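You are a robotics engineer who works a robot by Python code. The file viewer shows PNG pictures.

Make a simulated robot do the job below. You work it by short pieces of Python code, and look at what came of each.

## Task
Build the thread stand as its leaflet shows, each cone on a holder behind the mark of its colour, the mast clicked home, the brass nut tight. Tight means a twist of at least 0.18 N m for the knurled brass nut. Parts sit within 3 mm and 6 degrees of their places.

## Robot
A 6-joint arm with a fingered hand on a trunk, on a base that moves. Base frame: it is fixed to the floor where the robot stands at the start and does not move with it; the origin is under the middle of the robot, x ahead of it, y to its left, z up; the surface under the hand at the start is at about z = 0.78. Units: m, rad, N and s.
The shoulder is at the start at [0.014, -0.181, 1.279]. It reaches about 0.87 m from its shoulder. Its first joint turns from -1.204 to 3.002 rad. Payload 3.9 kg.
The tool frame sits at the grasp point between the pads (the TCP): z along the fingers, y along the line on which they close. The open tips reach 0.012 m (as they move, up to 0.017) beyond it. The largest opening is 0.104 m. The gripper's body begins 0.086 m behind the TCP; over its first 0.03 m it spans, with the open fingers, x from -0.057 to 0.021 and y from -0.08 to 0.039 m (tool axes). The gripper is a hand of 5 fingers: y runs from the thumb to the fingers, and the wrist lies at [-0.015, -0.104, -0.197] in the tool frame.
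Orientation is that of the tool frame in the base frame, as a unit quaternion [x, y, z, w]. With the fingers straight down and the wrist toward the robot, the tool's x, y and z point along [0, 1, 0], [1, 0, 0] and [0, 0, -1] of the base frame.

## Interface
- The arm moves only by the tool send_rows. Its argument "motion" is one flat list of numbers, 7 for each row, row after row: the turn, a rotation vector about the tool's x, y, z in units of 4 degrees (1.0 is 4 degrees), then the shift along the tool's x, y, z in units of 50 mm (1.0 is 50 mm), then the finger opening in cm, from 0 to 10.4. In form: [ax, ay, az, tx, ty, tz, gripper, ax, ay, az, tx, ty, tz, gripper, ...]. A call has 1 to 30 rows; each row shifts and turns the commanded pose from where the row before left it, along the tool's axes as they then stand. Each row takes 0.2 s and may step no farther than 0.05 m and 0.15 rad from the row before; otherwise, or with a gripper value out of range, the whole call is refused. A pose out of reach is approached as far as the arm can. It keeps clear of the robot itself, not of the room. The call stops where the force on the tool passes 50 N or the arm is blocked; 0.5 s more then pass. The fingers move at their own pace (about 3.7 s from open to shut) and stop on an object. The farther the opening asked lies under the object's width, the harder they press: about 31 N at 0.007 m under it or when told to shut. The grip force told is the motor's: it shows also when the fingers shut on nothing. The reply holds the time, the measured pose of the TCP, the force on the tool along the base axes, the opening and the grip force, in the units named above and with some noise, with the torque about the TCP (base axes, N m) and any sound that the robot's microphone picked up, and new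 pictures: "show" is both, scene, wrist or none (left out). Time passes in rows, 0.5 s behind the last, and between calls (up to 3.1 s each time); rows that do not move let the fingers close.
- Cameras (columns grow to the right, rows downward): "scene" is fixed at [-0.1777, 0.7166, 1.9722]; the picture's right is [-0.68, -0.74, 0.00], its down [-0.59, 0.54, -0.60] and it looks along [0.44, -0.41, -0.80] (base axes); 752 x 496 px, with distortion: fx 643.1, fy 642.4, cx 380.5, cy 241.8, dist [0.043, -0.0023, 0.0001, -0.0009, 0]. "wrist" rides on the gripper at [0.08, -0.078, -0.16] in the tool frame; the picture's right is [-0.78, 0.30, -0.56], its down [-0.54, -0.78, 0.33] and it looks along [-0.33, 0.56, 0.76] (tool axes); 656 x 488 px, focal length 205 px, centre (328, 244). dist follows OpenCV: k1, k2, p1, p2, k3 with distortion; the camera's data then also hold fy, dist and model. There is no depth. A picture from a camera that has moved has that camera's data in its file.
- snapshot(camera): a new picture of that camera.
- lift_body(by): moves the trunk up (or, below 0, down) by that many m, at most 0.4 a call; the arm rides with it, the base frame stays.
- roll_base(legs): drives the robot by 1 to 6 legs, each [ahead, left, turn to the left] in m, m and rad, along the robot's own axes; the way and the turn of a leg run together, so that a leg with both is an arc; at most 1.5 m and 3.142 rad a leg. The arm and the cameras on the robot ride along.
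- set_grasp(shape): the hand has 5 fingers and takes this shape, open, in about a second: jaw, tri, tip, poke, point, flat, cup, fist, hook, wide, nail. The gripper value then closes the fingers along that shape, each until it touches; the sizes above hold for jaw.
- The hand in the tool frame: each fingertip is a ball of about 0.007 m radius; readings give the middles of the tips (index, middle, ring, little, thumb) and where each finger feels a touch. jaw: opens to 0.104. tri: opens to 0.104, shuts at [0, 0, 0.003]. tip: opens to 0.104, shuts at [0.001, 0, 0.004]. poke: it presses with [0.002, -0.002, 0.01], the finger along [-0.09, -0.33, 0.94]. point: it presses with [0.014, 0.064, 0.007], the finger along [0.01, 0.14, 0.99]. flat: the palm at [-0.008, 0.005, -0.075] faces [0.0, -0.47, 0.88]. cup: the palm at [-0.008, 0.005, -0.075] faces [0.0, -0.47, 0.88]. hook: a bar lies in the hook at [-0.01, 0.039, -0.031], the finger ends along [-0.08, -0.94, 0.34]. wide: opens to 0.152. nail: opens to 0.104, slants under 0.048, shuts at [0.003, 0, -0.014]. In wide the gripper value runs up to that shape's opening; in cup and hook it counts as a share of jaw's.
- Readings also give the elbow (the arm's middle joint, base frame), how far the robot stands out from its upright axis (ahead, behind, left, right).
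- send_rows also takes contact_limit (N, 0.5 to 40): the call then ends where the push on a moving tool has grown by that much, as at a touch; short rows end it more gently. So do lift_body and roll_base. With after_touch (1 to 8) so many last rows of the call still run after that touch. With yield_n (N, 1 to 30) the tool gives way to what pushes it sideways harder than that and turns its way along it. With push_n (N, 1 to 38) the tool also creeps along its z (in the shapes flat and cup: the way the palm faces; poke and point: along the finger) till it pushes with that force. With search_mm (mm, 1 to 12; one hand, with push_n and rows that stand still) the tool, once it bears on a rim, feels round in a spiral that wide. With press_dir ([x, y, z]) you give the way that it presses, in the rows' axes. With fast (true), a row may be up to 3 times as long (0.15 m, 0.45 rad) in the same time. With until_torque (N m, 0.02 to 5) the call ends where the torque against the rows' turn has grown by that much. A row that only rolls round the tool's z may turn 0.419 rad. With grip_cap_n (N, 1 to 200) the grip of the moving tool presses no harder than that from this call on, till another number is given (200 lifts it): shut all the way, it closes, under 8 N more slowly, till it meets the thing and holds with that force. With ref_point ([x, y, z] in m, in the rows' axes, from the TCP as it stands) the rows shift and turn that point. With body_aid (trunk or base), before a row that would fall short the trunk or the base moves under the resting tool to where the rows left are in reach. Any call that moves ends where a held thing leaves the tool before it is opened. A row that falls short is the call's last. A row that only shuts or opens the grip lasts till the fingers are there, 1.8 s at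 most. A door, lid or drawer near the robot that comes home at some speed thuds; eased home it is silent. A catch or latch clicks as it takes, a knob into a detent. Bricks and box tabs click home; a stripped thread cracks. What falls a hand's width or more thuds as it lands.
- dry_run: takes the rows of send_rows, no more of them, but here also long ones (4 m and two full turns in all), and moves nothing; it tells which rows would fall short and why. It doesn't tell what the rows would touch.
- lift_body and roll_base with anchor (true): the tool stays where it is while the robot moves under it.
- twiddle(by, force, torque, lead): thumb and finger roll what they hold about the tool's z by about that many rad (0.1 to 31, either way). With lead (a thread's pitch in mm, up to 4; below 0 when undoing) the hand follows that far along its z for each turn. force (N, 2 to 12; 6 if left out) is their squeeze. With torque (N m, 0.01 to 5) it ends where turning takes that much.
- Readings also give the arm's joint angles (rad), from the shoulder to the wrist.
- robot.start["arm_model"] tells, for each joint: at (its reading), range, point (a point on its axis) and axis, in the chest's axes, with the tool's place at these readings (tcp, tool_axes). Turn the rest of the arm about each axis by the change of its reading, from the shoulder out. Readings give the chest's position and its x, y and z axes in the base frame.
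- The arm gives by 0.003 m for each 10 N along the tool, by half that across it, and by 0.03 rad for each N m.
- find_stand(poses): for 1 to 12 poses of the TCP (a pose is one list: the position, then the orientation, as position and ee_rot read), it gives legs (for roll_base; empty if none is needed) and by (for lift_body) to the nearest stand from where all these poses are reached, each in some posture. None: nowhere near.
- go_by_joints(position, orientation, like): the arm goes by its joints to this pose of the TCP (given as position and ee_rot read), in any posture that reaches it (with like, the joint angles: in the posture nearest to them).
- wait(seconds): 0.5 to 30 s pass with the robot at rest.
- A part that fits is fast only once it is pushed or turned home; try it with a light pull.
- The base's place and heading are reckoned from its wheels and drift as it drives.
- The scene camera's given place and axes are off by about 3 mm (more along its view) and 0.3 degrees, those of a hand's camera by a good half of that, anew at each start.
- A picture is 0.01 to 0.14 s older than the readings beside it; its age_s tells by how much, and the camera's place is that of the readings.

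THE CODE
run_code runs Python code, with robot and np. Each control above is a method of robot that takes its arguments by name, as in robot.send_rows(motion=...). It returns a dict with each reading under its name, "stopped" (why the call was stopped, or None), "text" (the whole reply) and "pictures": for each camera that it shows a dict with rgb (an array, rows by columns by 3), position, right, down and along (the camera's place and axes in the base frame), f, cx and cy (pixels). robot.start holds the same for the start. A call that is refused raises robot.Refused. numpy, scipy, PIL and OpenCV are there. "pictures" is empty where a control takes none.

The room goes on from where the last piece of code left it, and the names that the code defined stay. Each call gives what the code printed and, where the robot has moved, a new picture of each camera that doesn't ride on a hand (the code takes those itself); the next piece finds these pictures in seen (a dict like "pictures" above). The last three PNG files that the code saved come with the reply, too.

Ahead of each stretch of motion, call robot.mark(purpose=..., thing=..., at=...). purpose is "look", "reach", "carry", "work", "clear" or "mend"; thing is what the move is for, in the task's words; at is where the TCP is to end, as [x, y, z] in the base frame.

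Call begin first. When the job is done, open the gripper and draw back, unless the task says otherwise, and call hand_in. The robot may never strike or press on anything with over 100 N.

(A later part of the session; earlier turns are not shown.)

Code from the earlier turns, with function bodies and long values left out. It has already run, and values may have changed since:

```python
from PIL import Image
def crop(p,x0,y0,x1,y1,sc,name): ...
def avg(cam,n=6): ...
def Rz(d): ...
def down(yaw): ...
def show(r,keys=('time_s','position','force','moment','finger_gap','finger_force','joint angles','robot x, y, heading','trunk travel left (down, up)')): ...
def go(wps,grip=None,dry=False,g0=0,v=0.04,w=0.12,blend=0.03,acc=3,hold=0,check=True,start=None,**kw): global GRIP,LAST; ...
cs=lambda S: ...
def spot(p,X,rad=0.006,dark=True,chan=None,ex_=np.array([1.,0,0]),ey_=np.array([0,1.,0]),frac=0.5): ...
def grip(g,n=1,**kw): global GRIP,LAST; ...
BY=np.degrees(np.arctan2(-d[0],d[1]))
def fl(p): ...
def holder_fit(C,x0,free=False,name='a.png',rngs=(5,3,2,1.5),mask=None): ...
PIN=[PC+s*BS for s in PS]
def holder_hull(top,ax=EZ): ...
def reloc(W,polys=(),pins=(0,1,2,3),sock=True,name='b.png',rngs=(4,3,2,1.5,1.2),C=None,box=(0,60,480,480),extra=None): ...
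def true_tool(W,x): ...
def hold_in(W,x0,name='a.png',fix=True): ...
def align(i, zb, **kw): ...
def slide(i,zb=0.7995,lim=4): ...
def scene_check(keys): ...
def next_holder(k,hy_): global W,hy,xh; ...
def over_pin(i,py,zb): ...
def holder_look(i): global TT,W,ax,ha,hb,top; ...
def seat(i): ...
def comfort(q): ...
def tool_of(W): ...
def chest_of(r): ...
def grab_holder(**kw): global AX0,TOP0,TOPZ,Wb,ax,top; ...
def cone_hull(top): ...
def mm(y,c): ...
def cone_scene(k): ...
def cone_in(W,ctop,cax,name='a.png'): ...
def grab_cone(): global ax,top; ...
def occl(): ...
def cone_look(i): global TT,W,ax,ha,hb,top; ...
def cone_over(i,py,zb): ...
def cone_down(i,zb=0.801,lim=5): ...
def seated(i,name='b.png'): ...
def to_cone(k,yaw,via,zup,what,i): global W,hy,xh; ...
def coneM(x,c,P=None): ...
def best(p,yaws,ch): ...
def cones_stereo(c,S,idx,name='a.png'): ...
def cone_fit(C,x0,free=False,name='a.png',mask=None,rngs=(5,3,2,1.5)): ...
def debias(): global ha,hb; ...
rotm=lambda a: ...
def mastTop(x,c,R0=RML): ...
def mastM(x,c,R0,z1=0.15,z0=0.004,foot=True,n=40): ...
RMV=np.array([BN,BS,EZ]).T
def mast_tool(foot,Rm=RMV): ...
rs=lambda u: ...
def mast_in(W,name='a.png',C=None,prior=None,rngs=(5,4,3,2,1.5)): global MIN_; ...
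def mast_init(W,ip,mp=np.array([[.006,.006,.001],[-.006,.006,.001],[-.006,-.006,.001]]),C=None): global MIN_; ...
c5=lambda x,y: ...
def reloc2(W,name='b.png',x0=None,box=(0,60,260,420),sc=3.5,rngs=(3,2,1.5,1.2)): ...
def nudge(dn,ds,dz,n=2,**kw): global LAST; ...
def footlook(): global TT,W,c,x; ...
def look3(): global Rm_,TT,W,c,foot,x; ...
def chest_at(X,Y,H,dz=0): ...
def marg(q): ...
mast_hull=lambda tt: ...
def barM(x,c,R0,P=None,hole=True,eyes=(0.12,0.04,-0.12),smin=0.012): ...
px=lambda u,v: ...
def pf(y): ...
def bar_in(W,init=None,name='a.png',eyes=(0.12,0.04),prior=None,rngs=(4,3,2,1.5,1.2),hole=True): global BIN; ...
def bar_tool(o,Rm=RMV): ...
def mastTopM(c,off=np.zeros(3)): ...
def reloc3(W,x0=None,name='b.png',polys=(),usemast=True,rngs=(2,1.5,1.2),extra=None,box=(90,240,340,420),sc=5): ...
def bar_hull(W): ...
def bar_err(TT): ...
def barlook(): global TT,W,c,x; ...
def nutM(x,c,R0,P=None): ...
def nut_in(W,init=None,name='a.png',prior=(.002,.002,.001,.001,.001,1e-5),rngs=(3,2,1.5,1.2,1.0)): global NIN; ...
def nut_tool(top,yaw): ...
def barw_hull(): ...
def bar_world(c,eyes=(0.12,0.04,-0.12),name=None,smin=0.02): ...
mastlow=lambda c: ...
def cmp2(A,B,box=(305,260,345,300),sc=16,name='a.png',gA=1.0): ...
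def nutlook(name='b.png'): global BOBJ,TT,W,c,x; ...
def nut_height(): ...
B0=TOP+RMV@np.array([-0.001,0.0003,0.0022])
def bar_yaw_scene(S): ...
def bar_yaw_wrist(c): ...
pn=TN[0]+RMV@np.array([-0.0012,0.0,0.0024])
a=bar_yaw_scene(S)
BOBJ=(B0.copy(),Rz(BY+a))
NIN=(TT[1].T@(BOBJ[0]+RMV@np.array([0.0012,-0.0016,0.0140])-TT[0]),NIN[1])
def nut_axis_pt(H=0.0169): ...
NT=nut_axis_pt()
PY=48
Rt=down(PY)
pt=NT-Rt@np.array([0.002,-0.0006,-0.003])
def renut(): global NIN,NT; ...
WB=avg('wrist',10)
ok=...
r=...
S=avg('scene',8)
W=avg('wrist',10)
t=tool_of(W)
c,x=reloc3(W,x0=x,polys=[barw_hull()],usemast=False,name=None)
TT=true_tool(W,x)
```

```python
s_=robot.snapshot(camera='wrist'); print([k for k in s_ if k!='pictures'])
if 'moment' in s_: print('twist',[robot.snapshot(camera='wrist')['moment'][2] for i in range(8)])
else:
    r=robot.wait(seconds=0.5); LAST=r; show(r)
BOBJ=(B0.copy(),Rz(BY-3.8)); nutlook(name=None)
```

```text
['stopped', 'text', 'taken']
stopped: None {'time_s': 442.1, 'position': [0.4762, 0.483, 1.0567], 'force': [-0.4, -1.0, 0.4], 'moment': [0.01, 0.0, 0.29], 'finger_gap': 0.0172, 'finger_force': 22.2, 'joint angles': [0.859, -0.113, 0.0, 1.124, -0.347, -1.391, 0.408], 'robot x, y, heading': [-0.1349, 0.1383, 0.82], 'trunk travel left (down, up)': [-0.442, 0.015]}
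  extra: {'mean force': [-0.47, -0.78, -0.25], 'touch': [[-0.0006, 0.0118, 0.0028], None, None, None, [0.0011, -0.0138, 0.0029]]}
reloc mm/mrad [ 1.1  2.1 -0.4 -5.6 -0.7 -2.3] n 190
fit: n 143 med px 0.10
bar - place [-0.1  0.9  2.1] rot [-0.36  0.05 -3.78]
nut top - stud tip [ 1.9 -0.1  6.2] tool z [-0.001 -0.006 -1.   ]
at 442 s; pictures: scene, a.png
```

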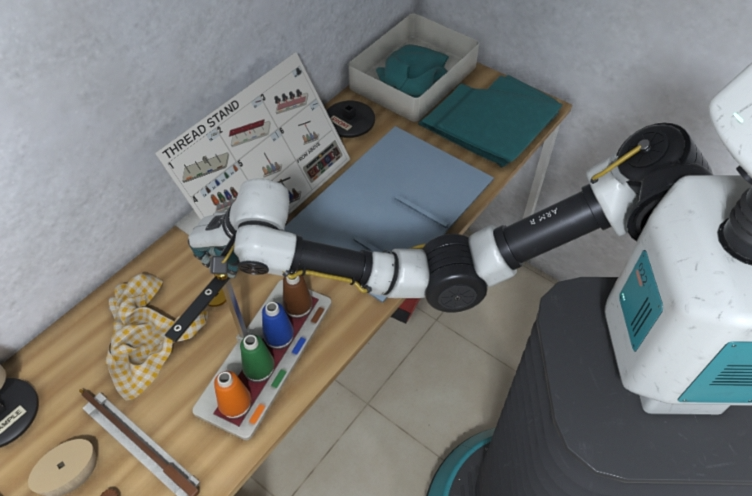

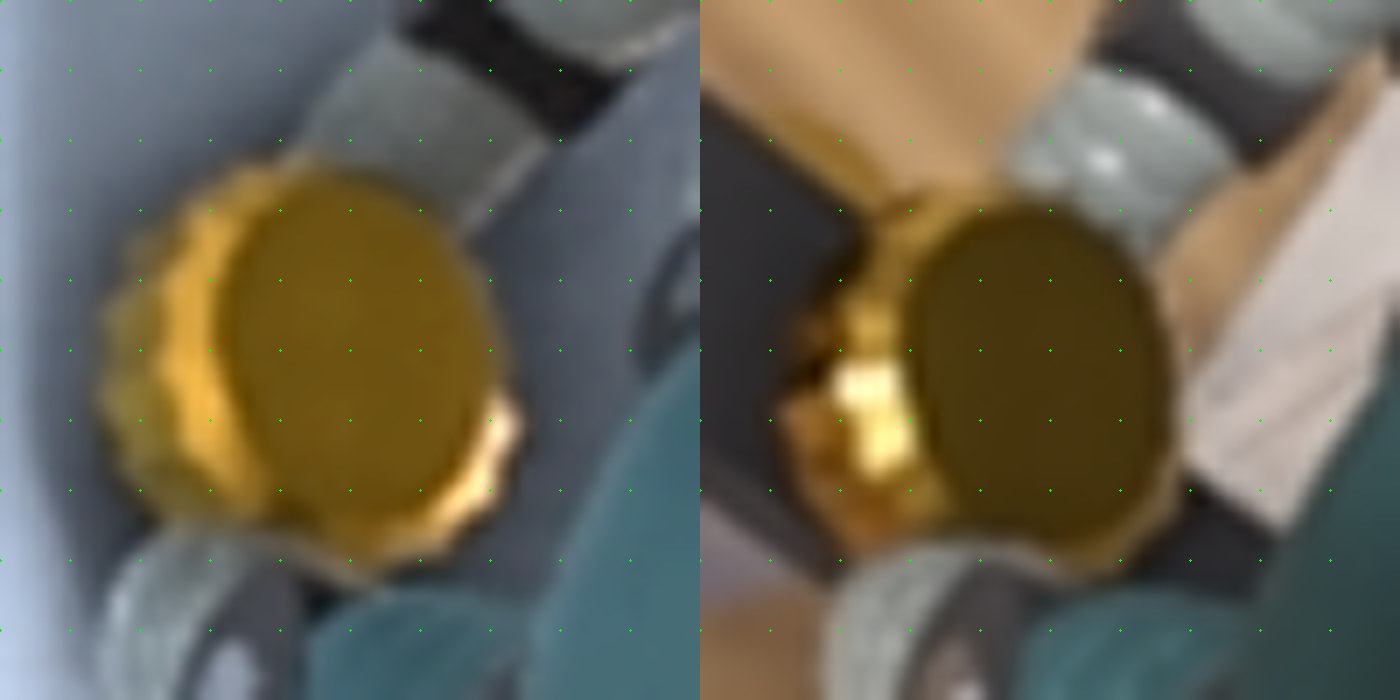

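```python
pe=np.array([0.46,0.27,1.12])
robot.mark(purpose='clear',thing='brass nut',at=[float(v) for v in pe])
r=grip(5.0,1); print(r.get('heard'))
renut()
S=avg('scene',8); print('scene yaw',bar_yaw_scene(S))
```

```text
stopped: None {'time_s': 443.6, 'position': [0.4762, 0.4832, 1.0568], 'force': [-0.7, 0.4, -1.2], 'moment': [-0.03, -0.02, 0.01], 'finger_gap': 0.0502, 'finger_force': 0.0, 'joint angles': [0.859, -0.115, 0.0, 1.122, -0.353, -1.391, 0.417], 'robot x, y, heading': [-0.1349, 0.1383, 0.82], 'trunk travel left (down, up)': [-0.442, 0.015]}
  extra: {'mean force': [-0.43, -0.08, -0.03], "joints allow a turn about the tool's z of": [0.873, -1.396]}
  tips [[-0.0001, 0.0319, 0.0036], [-0.009, -0.0032, -0.0474], [-0.0243, -0.0063, -0.0566], [-0.0361, -0.0082, -0.0639], [0.0, -0.0327, 0.0031]]
None
reloc mm/mrad [ 0.1  2.3 -0.5 -5.9 -0.2 -1.2] n 186
fit: n 145 med px 0.11
bar - place [-0.3  1.1  2.2] rot [-0.35  0.02 -3.14]
nut top - stud tip [2.  0.2 6.2] tool z [-0.002 -0.007 -1.   ]
fit: n 50 med px 0.20
nut top in tool [ 1.3 -1.6 -2.5] axis [ 0.004  0.003 -1.   ] world [0.4768 0.4849 1.0602]
nut top over bar top if on the axis: 17.7 mm, side miss 0.6  tcp over bar 13.7
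nut top in tool [ 1.6 -1.9 -3.2]
scene yaw -3.1305131163029687
at 444 s; pictures: scene, b.png, a.png, c.png
```

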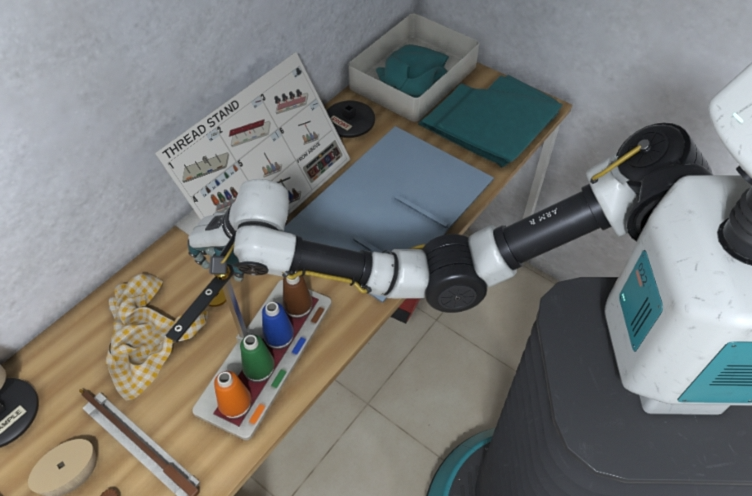

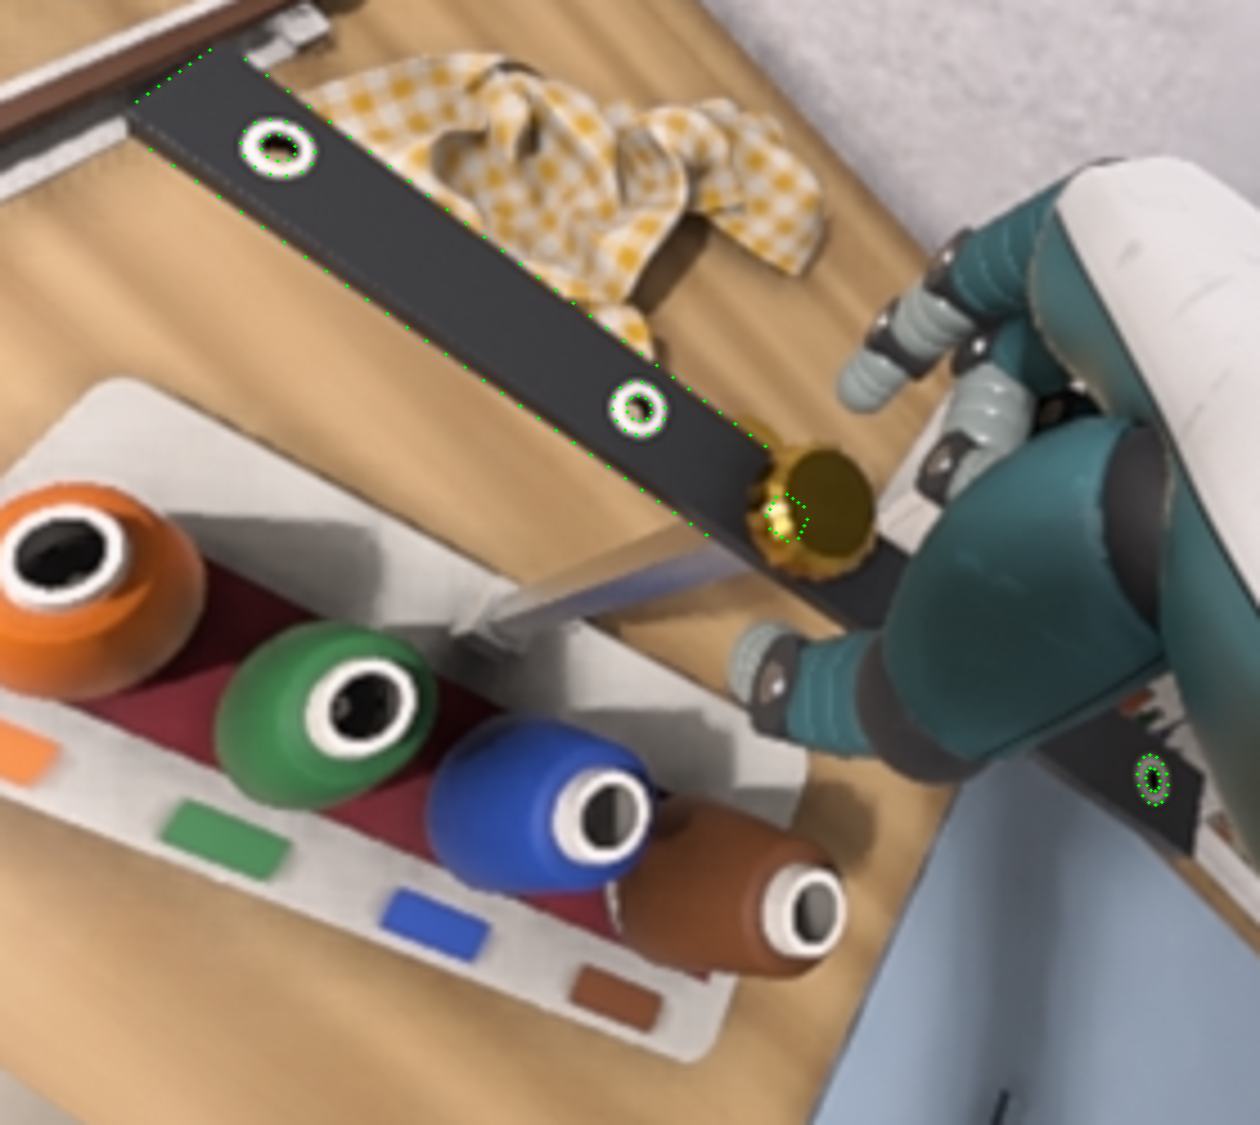

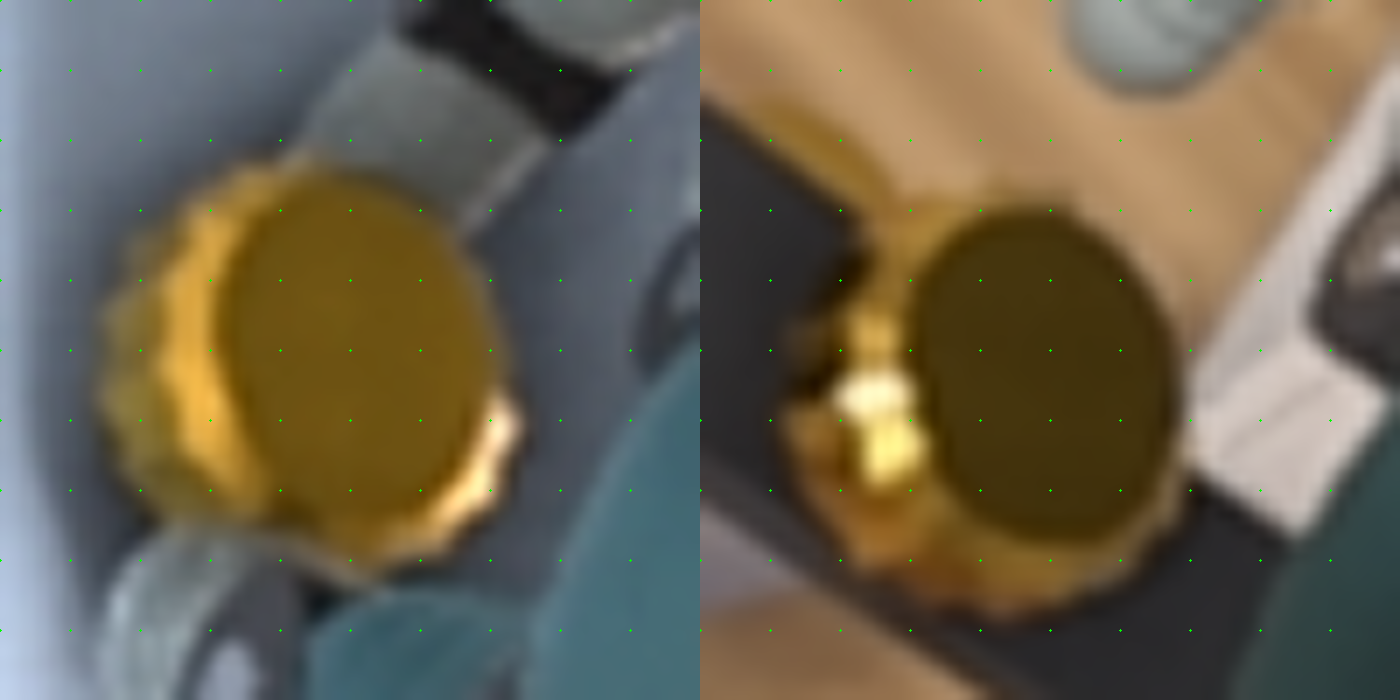

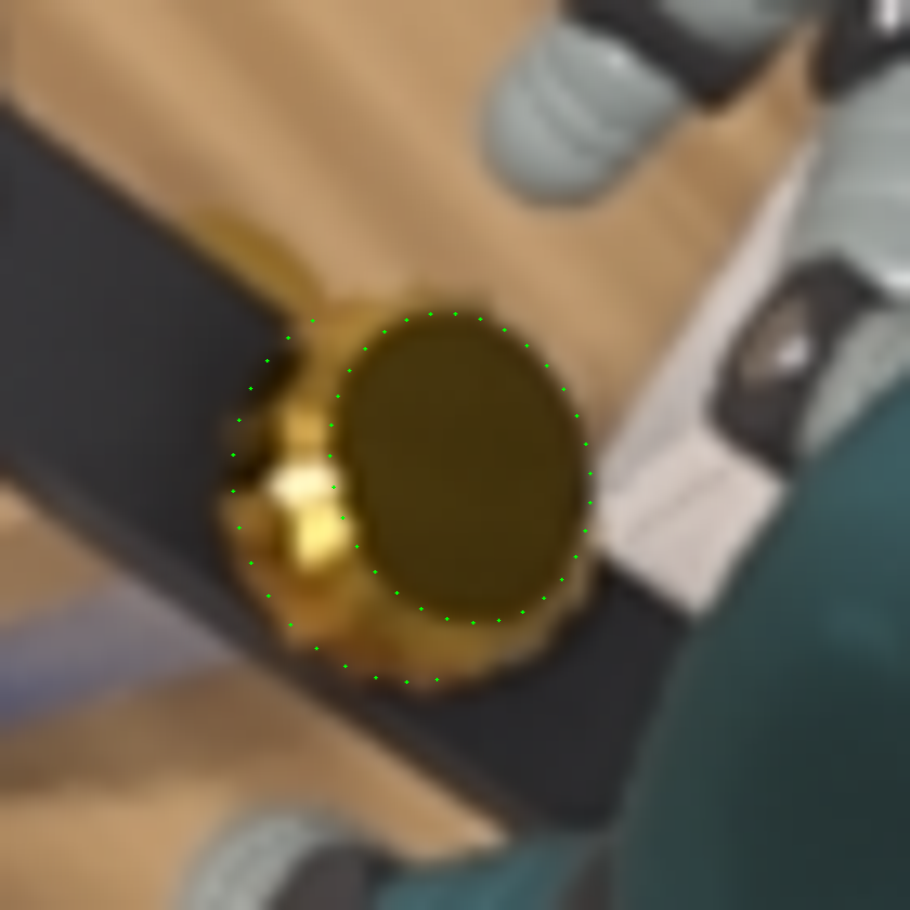

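```python
r=go([(TT[0]+[0,0,0.07],TT[1]),(np.array([0.47,0.24,1.12]),18)],start=TT,blend=0.04,grip=8.0,g0=3)
W=avg('wrist',10); S=avg('scene',10)
crop(W,0,0,480,400,2.8,'a.png'); crop(S,150,200,350,450,5,'b.png')
S0=robot.start['pictures']['scene']
Image.fromarray(np.vstack([S0['rgb'],S['rgb']])).resize((1128,1488),Image.BICUBIC).save('c.png')
print('bar yaw',bar_yaw_scene(S))
Cs=cs(S)
for j in range(4):
    X=spot(Cs,PIN[j]+[0,0,0.9148],rad=0.0115,dark=True)[0]; print('cone',j,(RMV.T@(X-PIN[j])*1000)[:2].round(1))
```

```text
rows 11 err 0.0001 min [ 0.48 -0.12  0.    1.11 -0.35 -1.9   0.32] max [ 0.94  0.43  0.    2.    0.14 -1.39  0.51] dq 0.16 end [ 0.48  0.43  0.    2.    0.14 -1.9   0.51]
stopped: None {'time_s': 446.4, 'position': [0.4667, 0.2354, 1.1192], 'force': [-0.1, 0.3, -0.1], 'moment': [-0.03, -0.03, 0.02], 'finger_gap': 0.0819, 'finger_force': 0.0, 'joint angles': [0.473, 0.433, 0.0, 2.016, 0.15, -1.901, 0.518], 'robot x, y, heading': [-0.1349, 0.1383, 0.82], 'trunk travel left (down, up)': [-0.442, 0.015]}
  extra: {"joints allow a turn about the tool's z of": [0.524, -1.745]}
  off target mm [ 0.4 -1.9 -0.5] deg [0.67 0.01 0.21]
bar yaw -3.130407705342545
cone 0 [0.6 2.3]
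cone 1 [-1.1 -0.4]
cone 2 [0.3 0.9]
cone 3 [0.5 0.9]
at 446 s; pictures: scene, a.png, b.png, c.png
```

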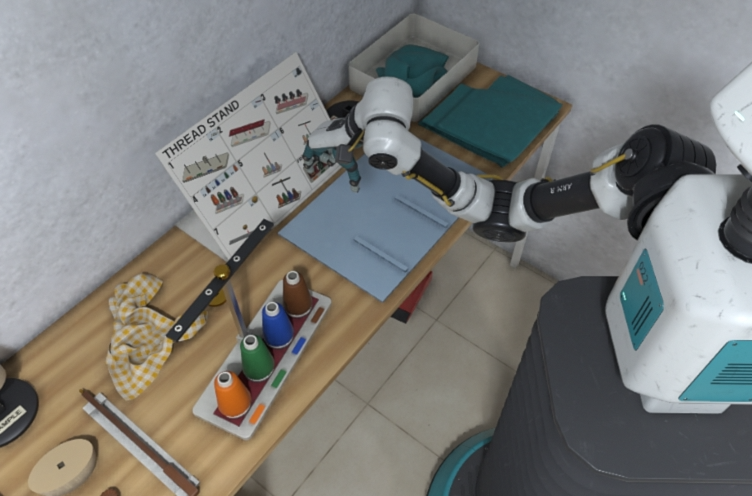

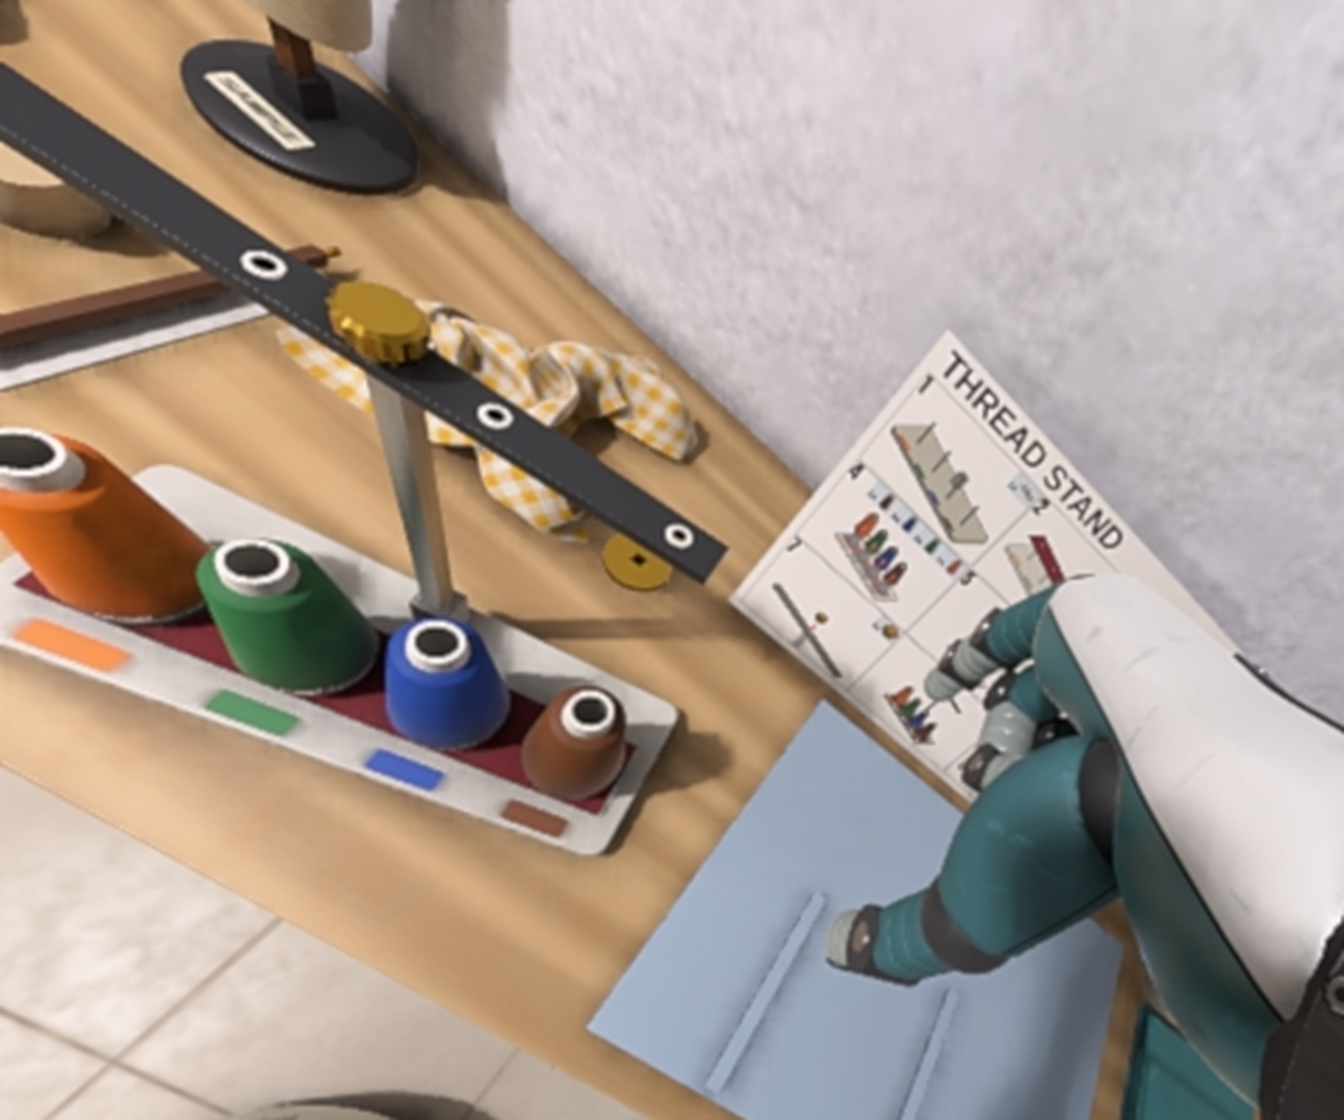

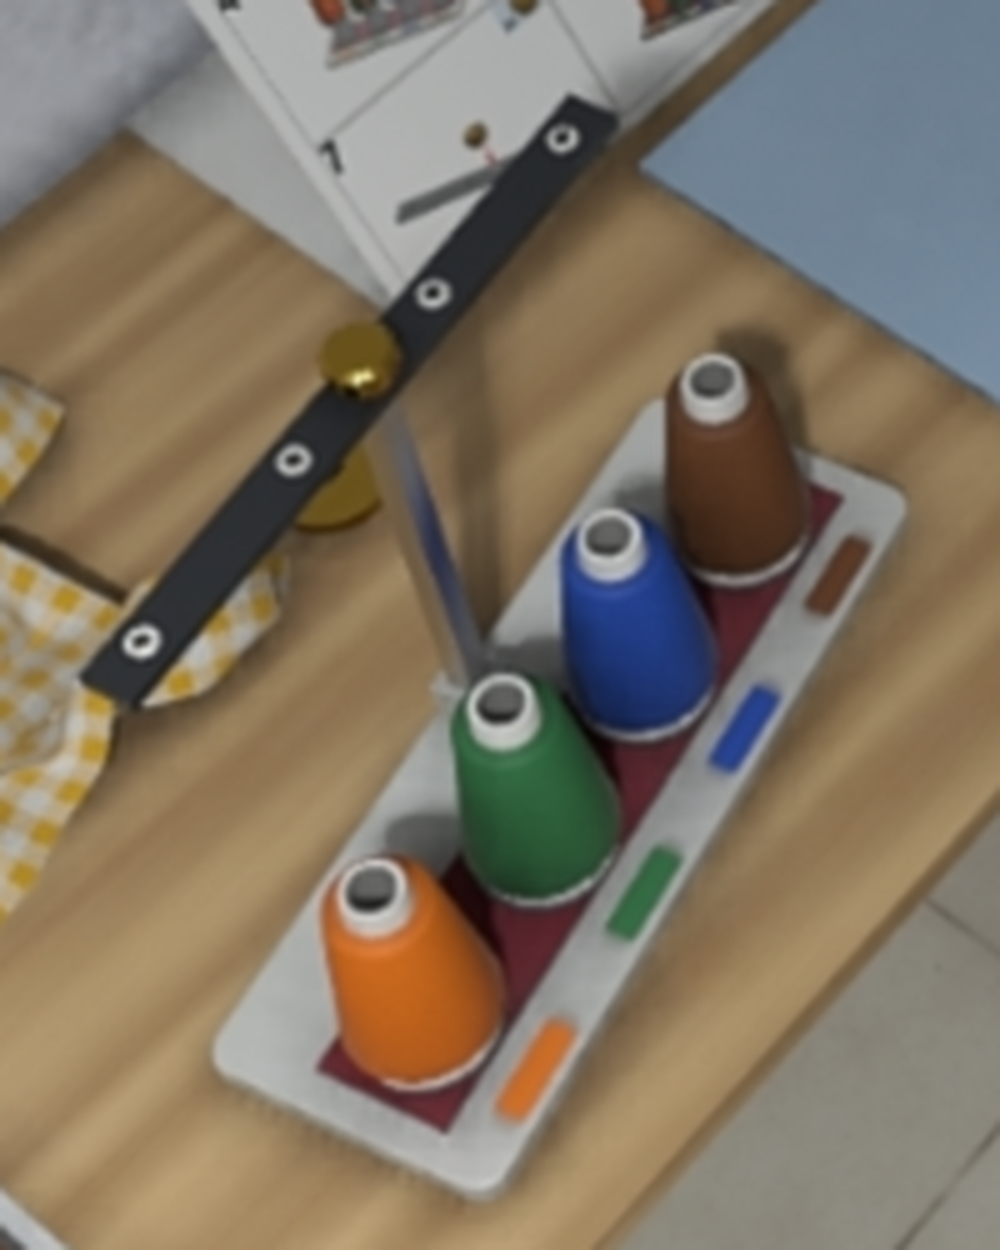

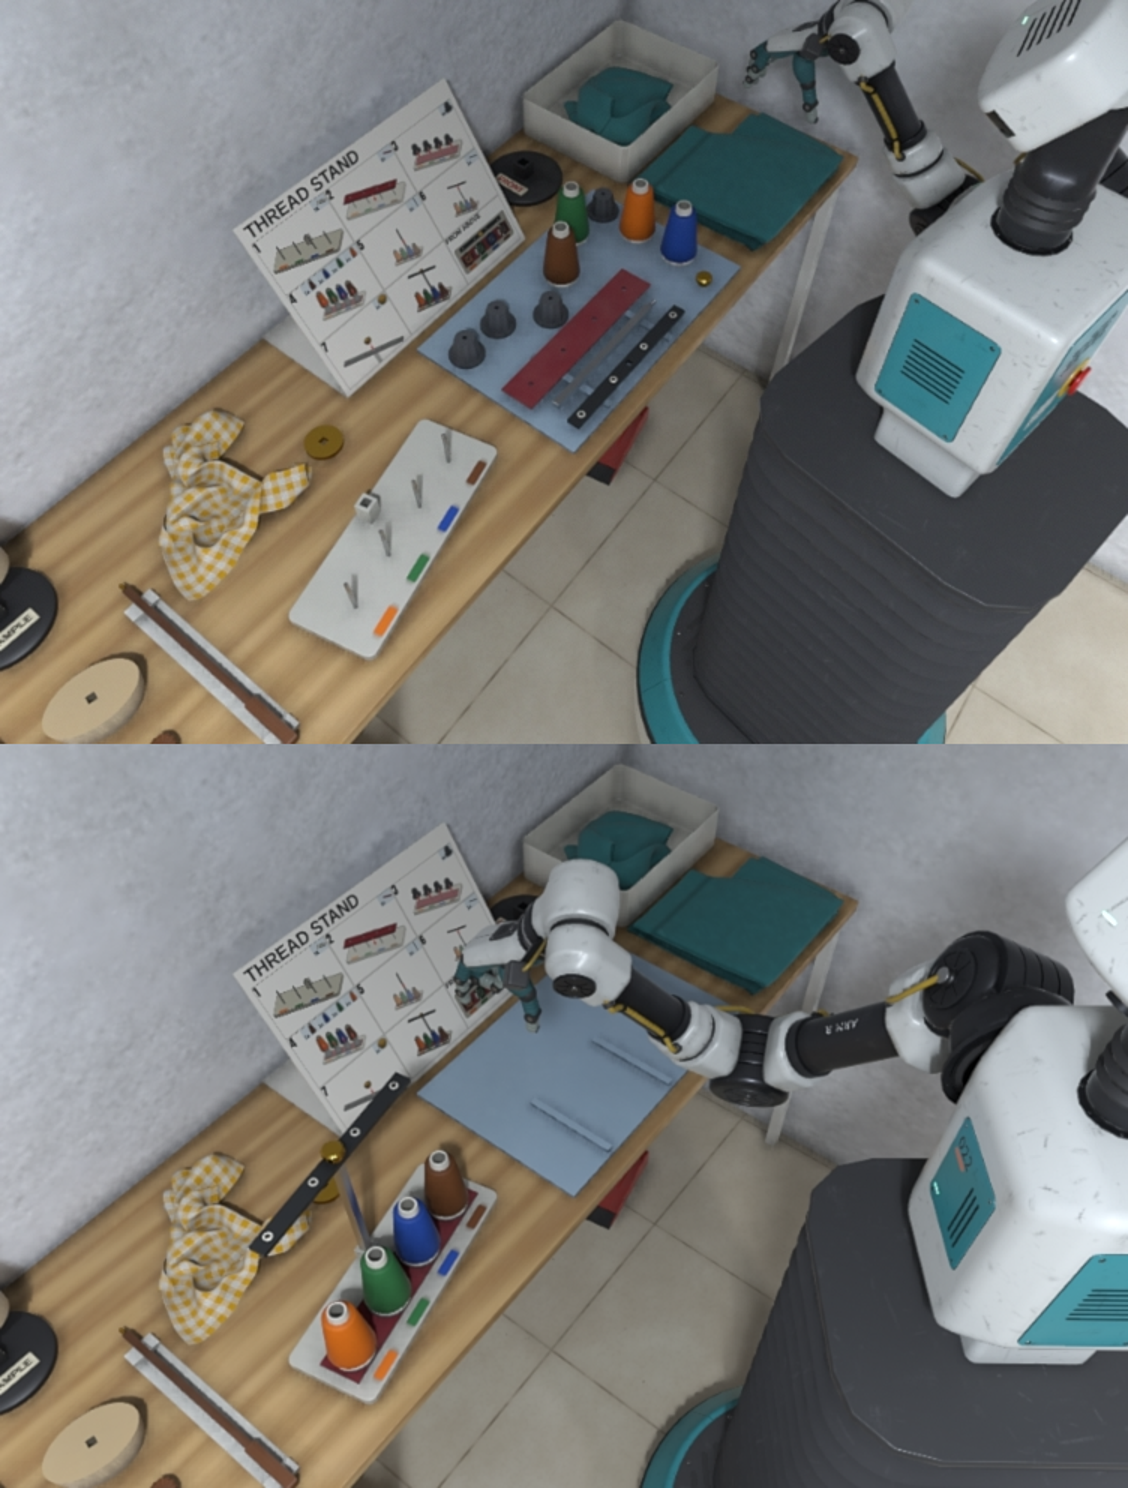

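Request:
hand_in()

```text
Handed in.
```

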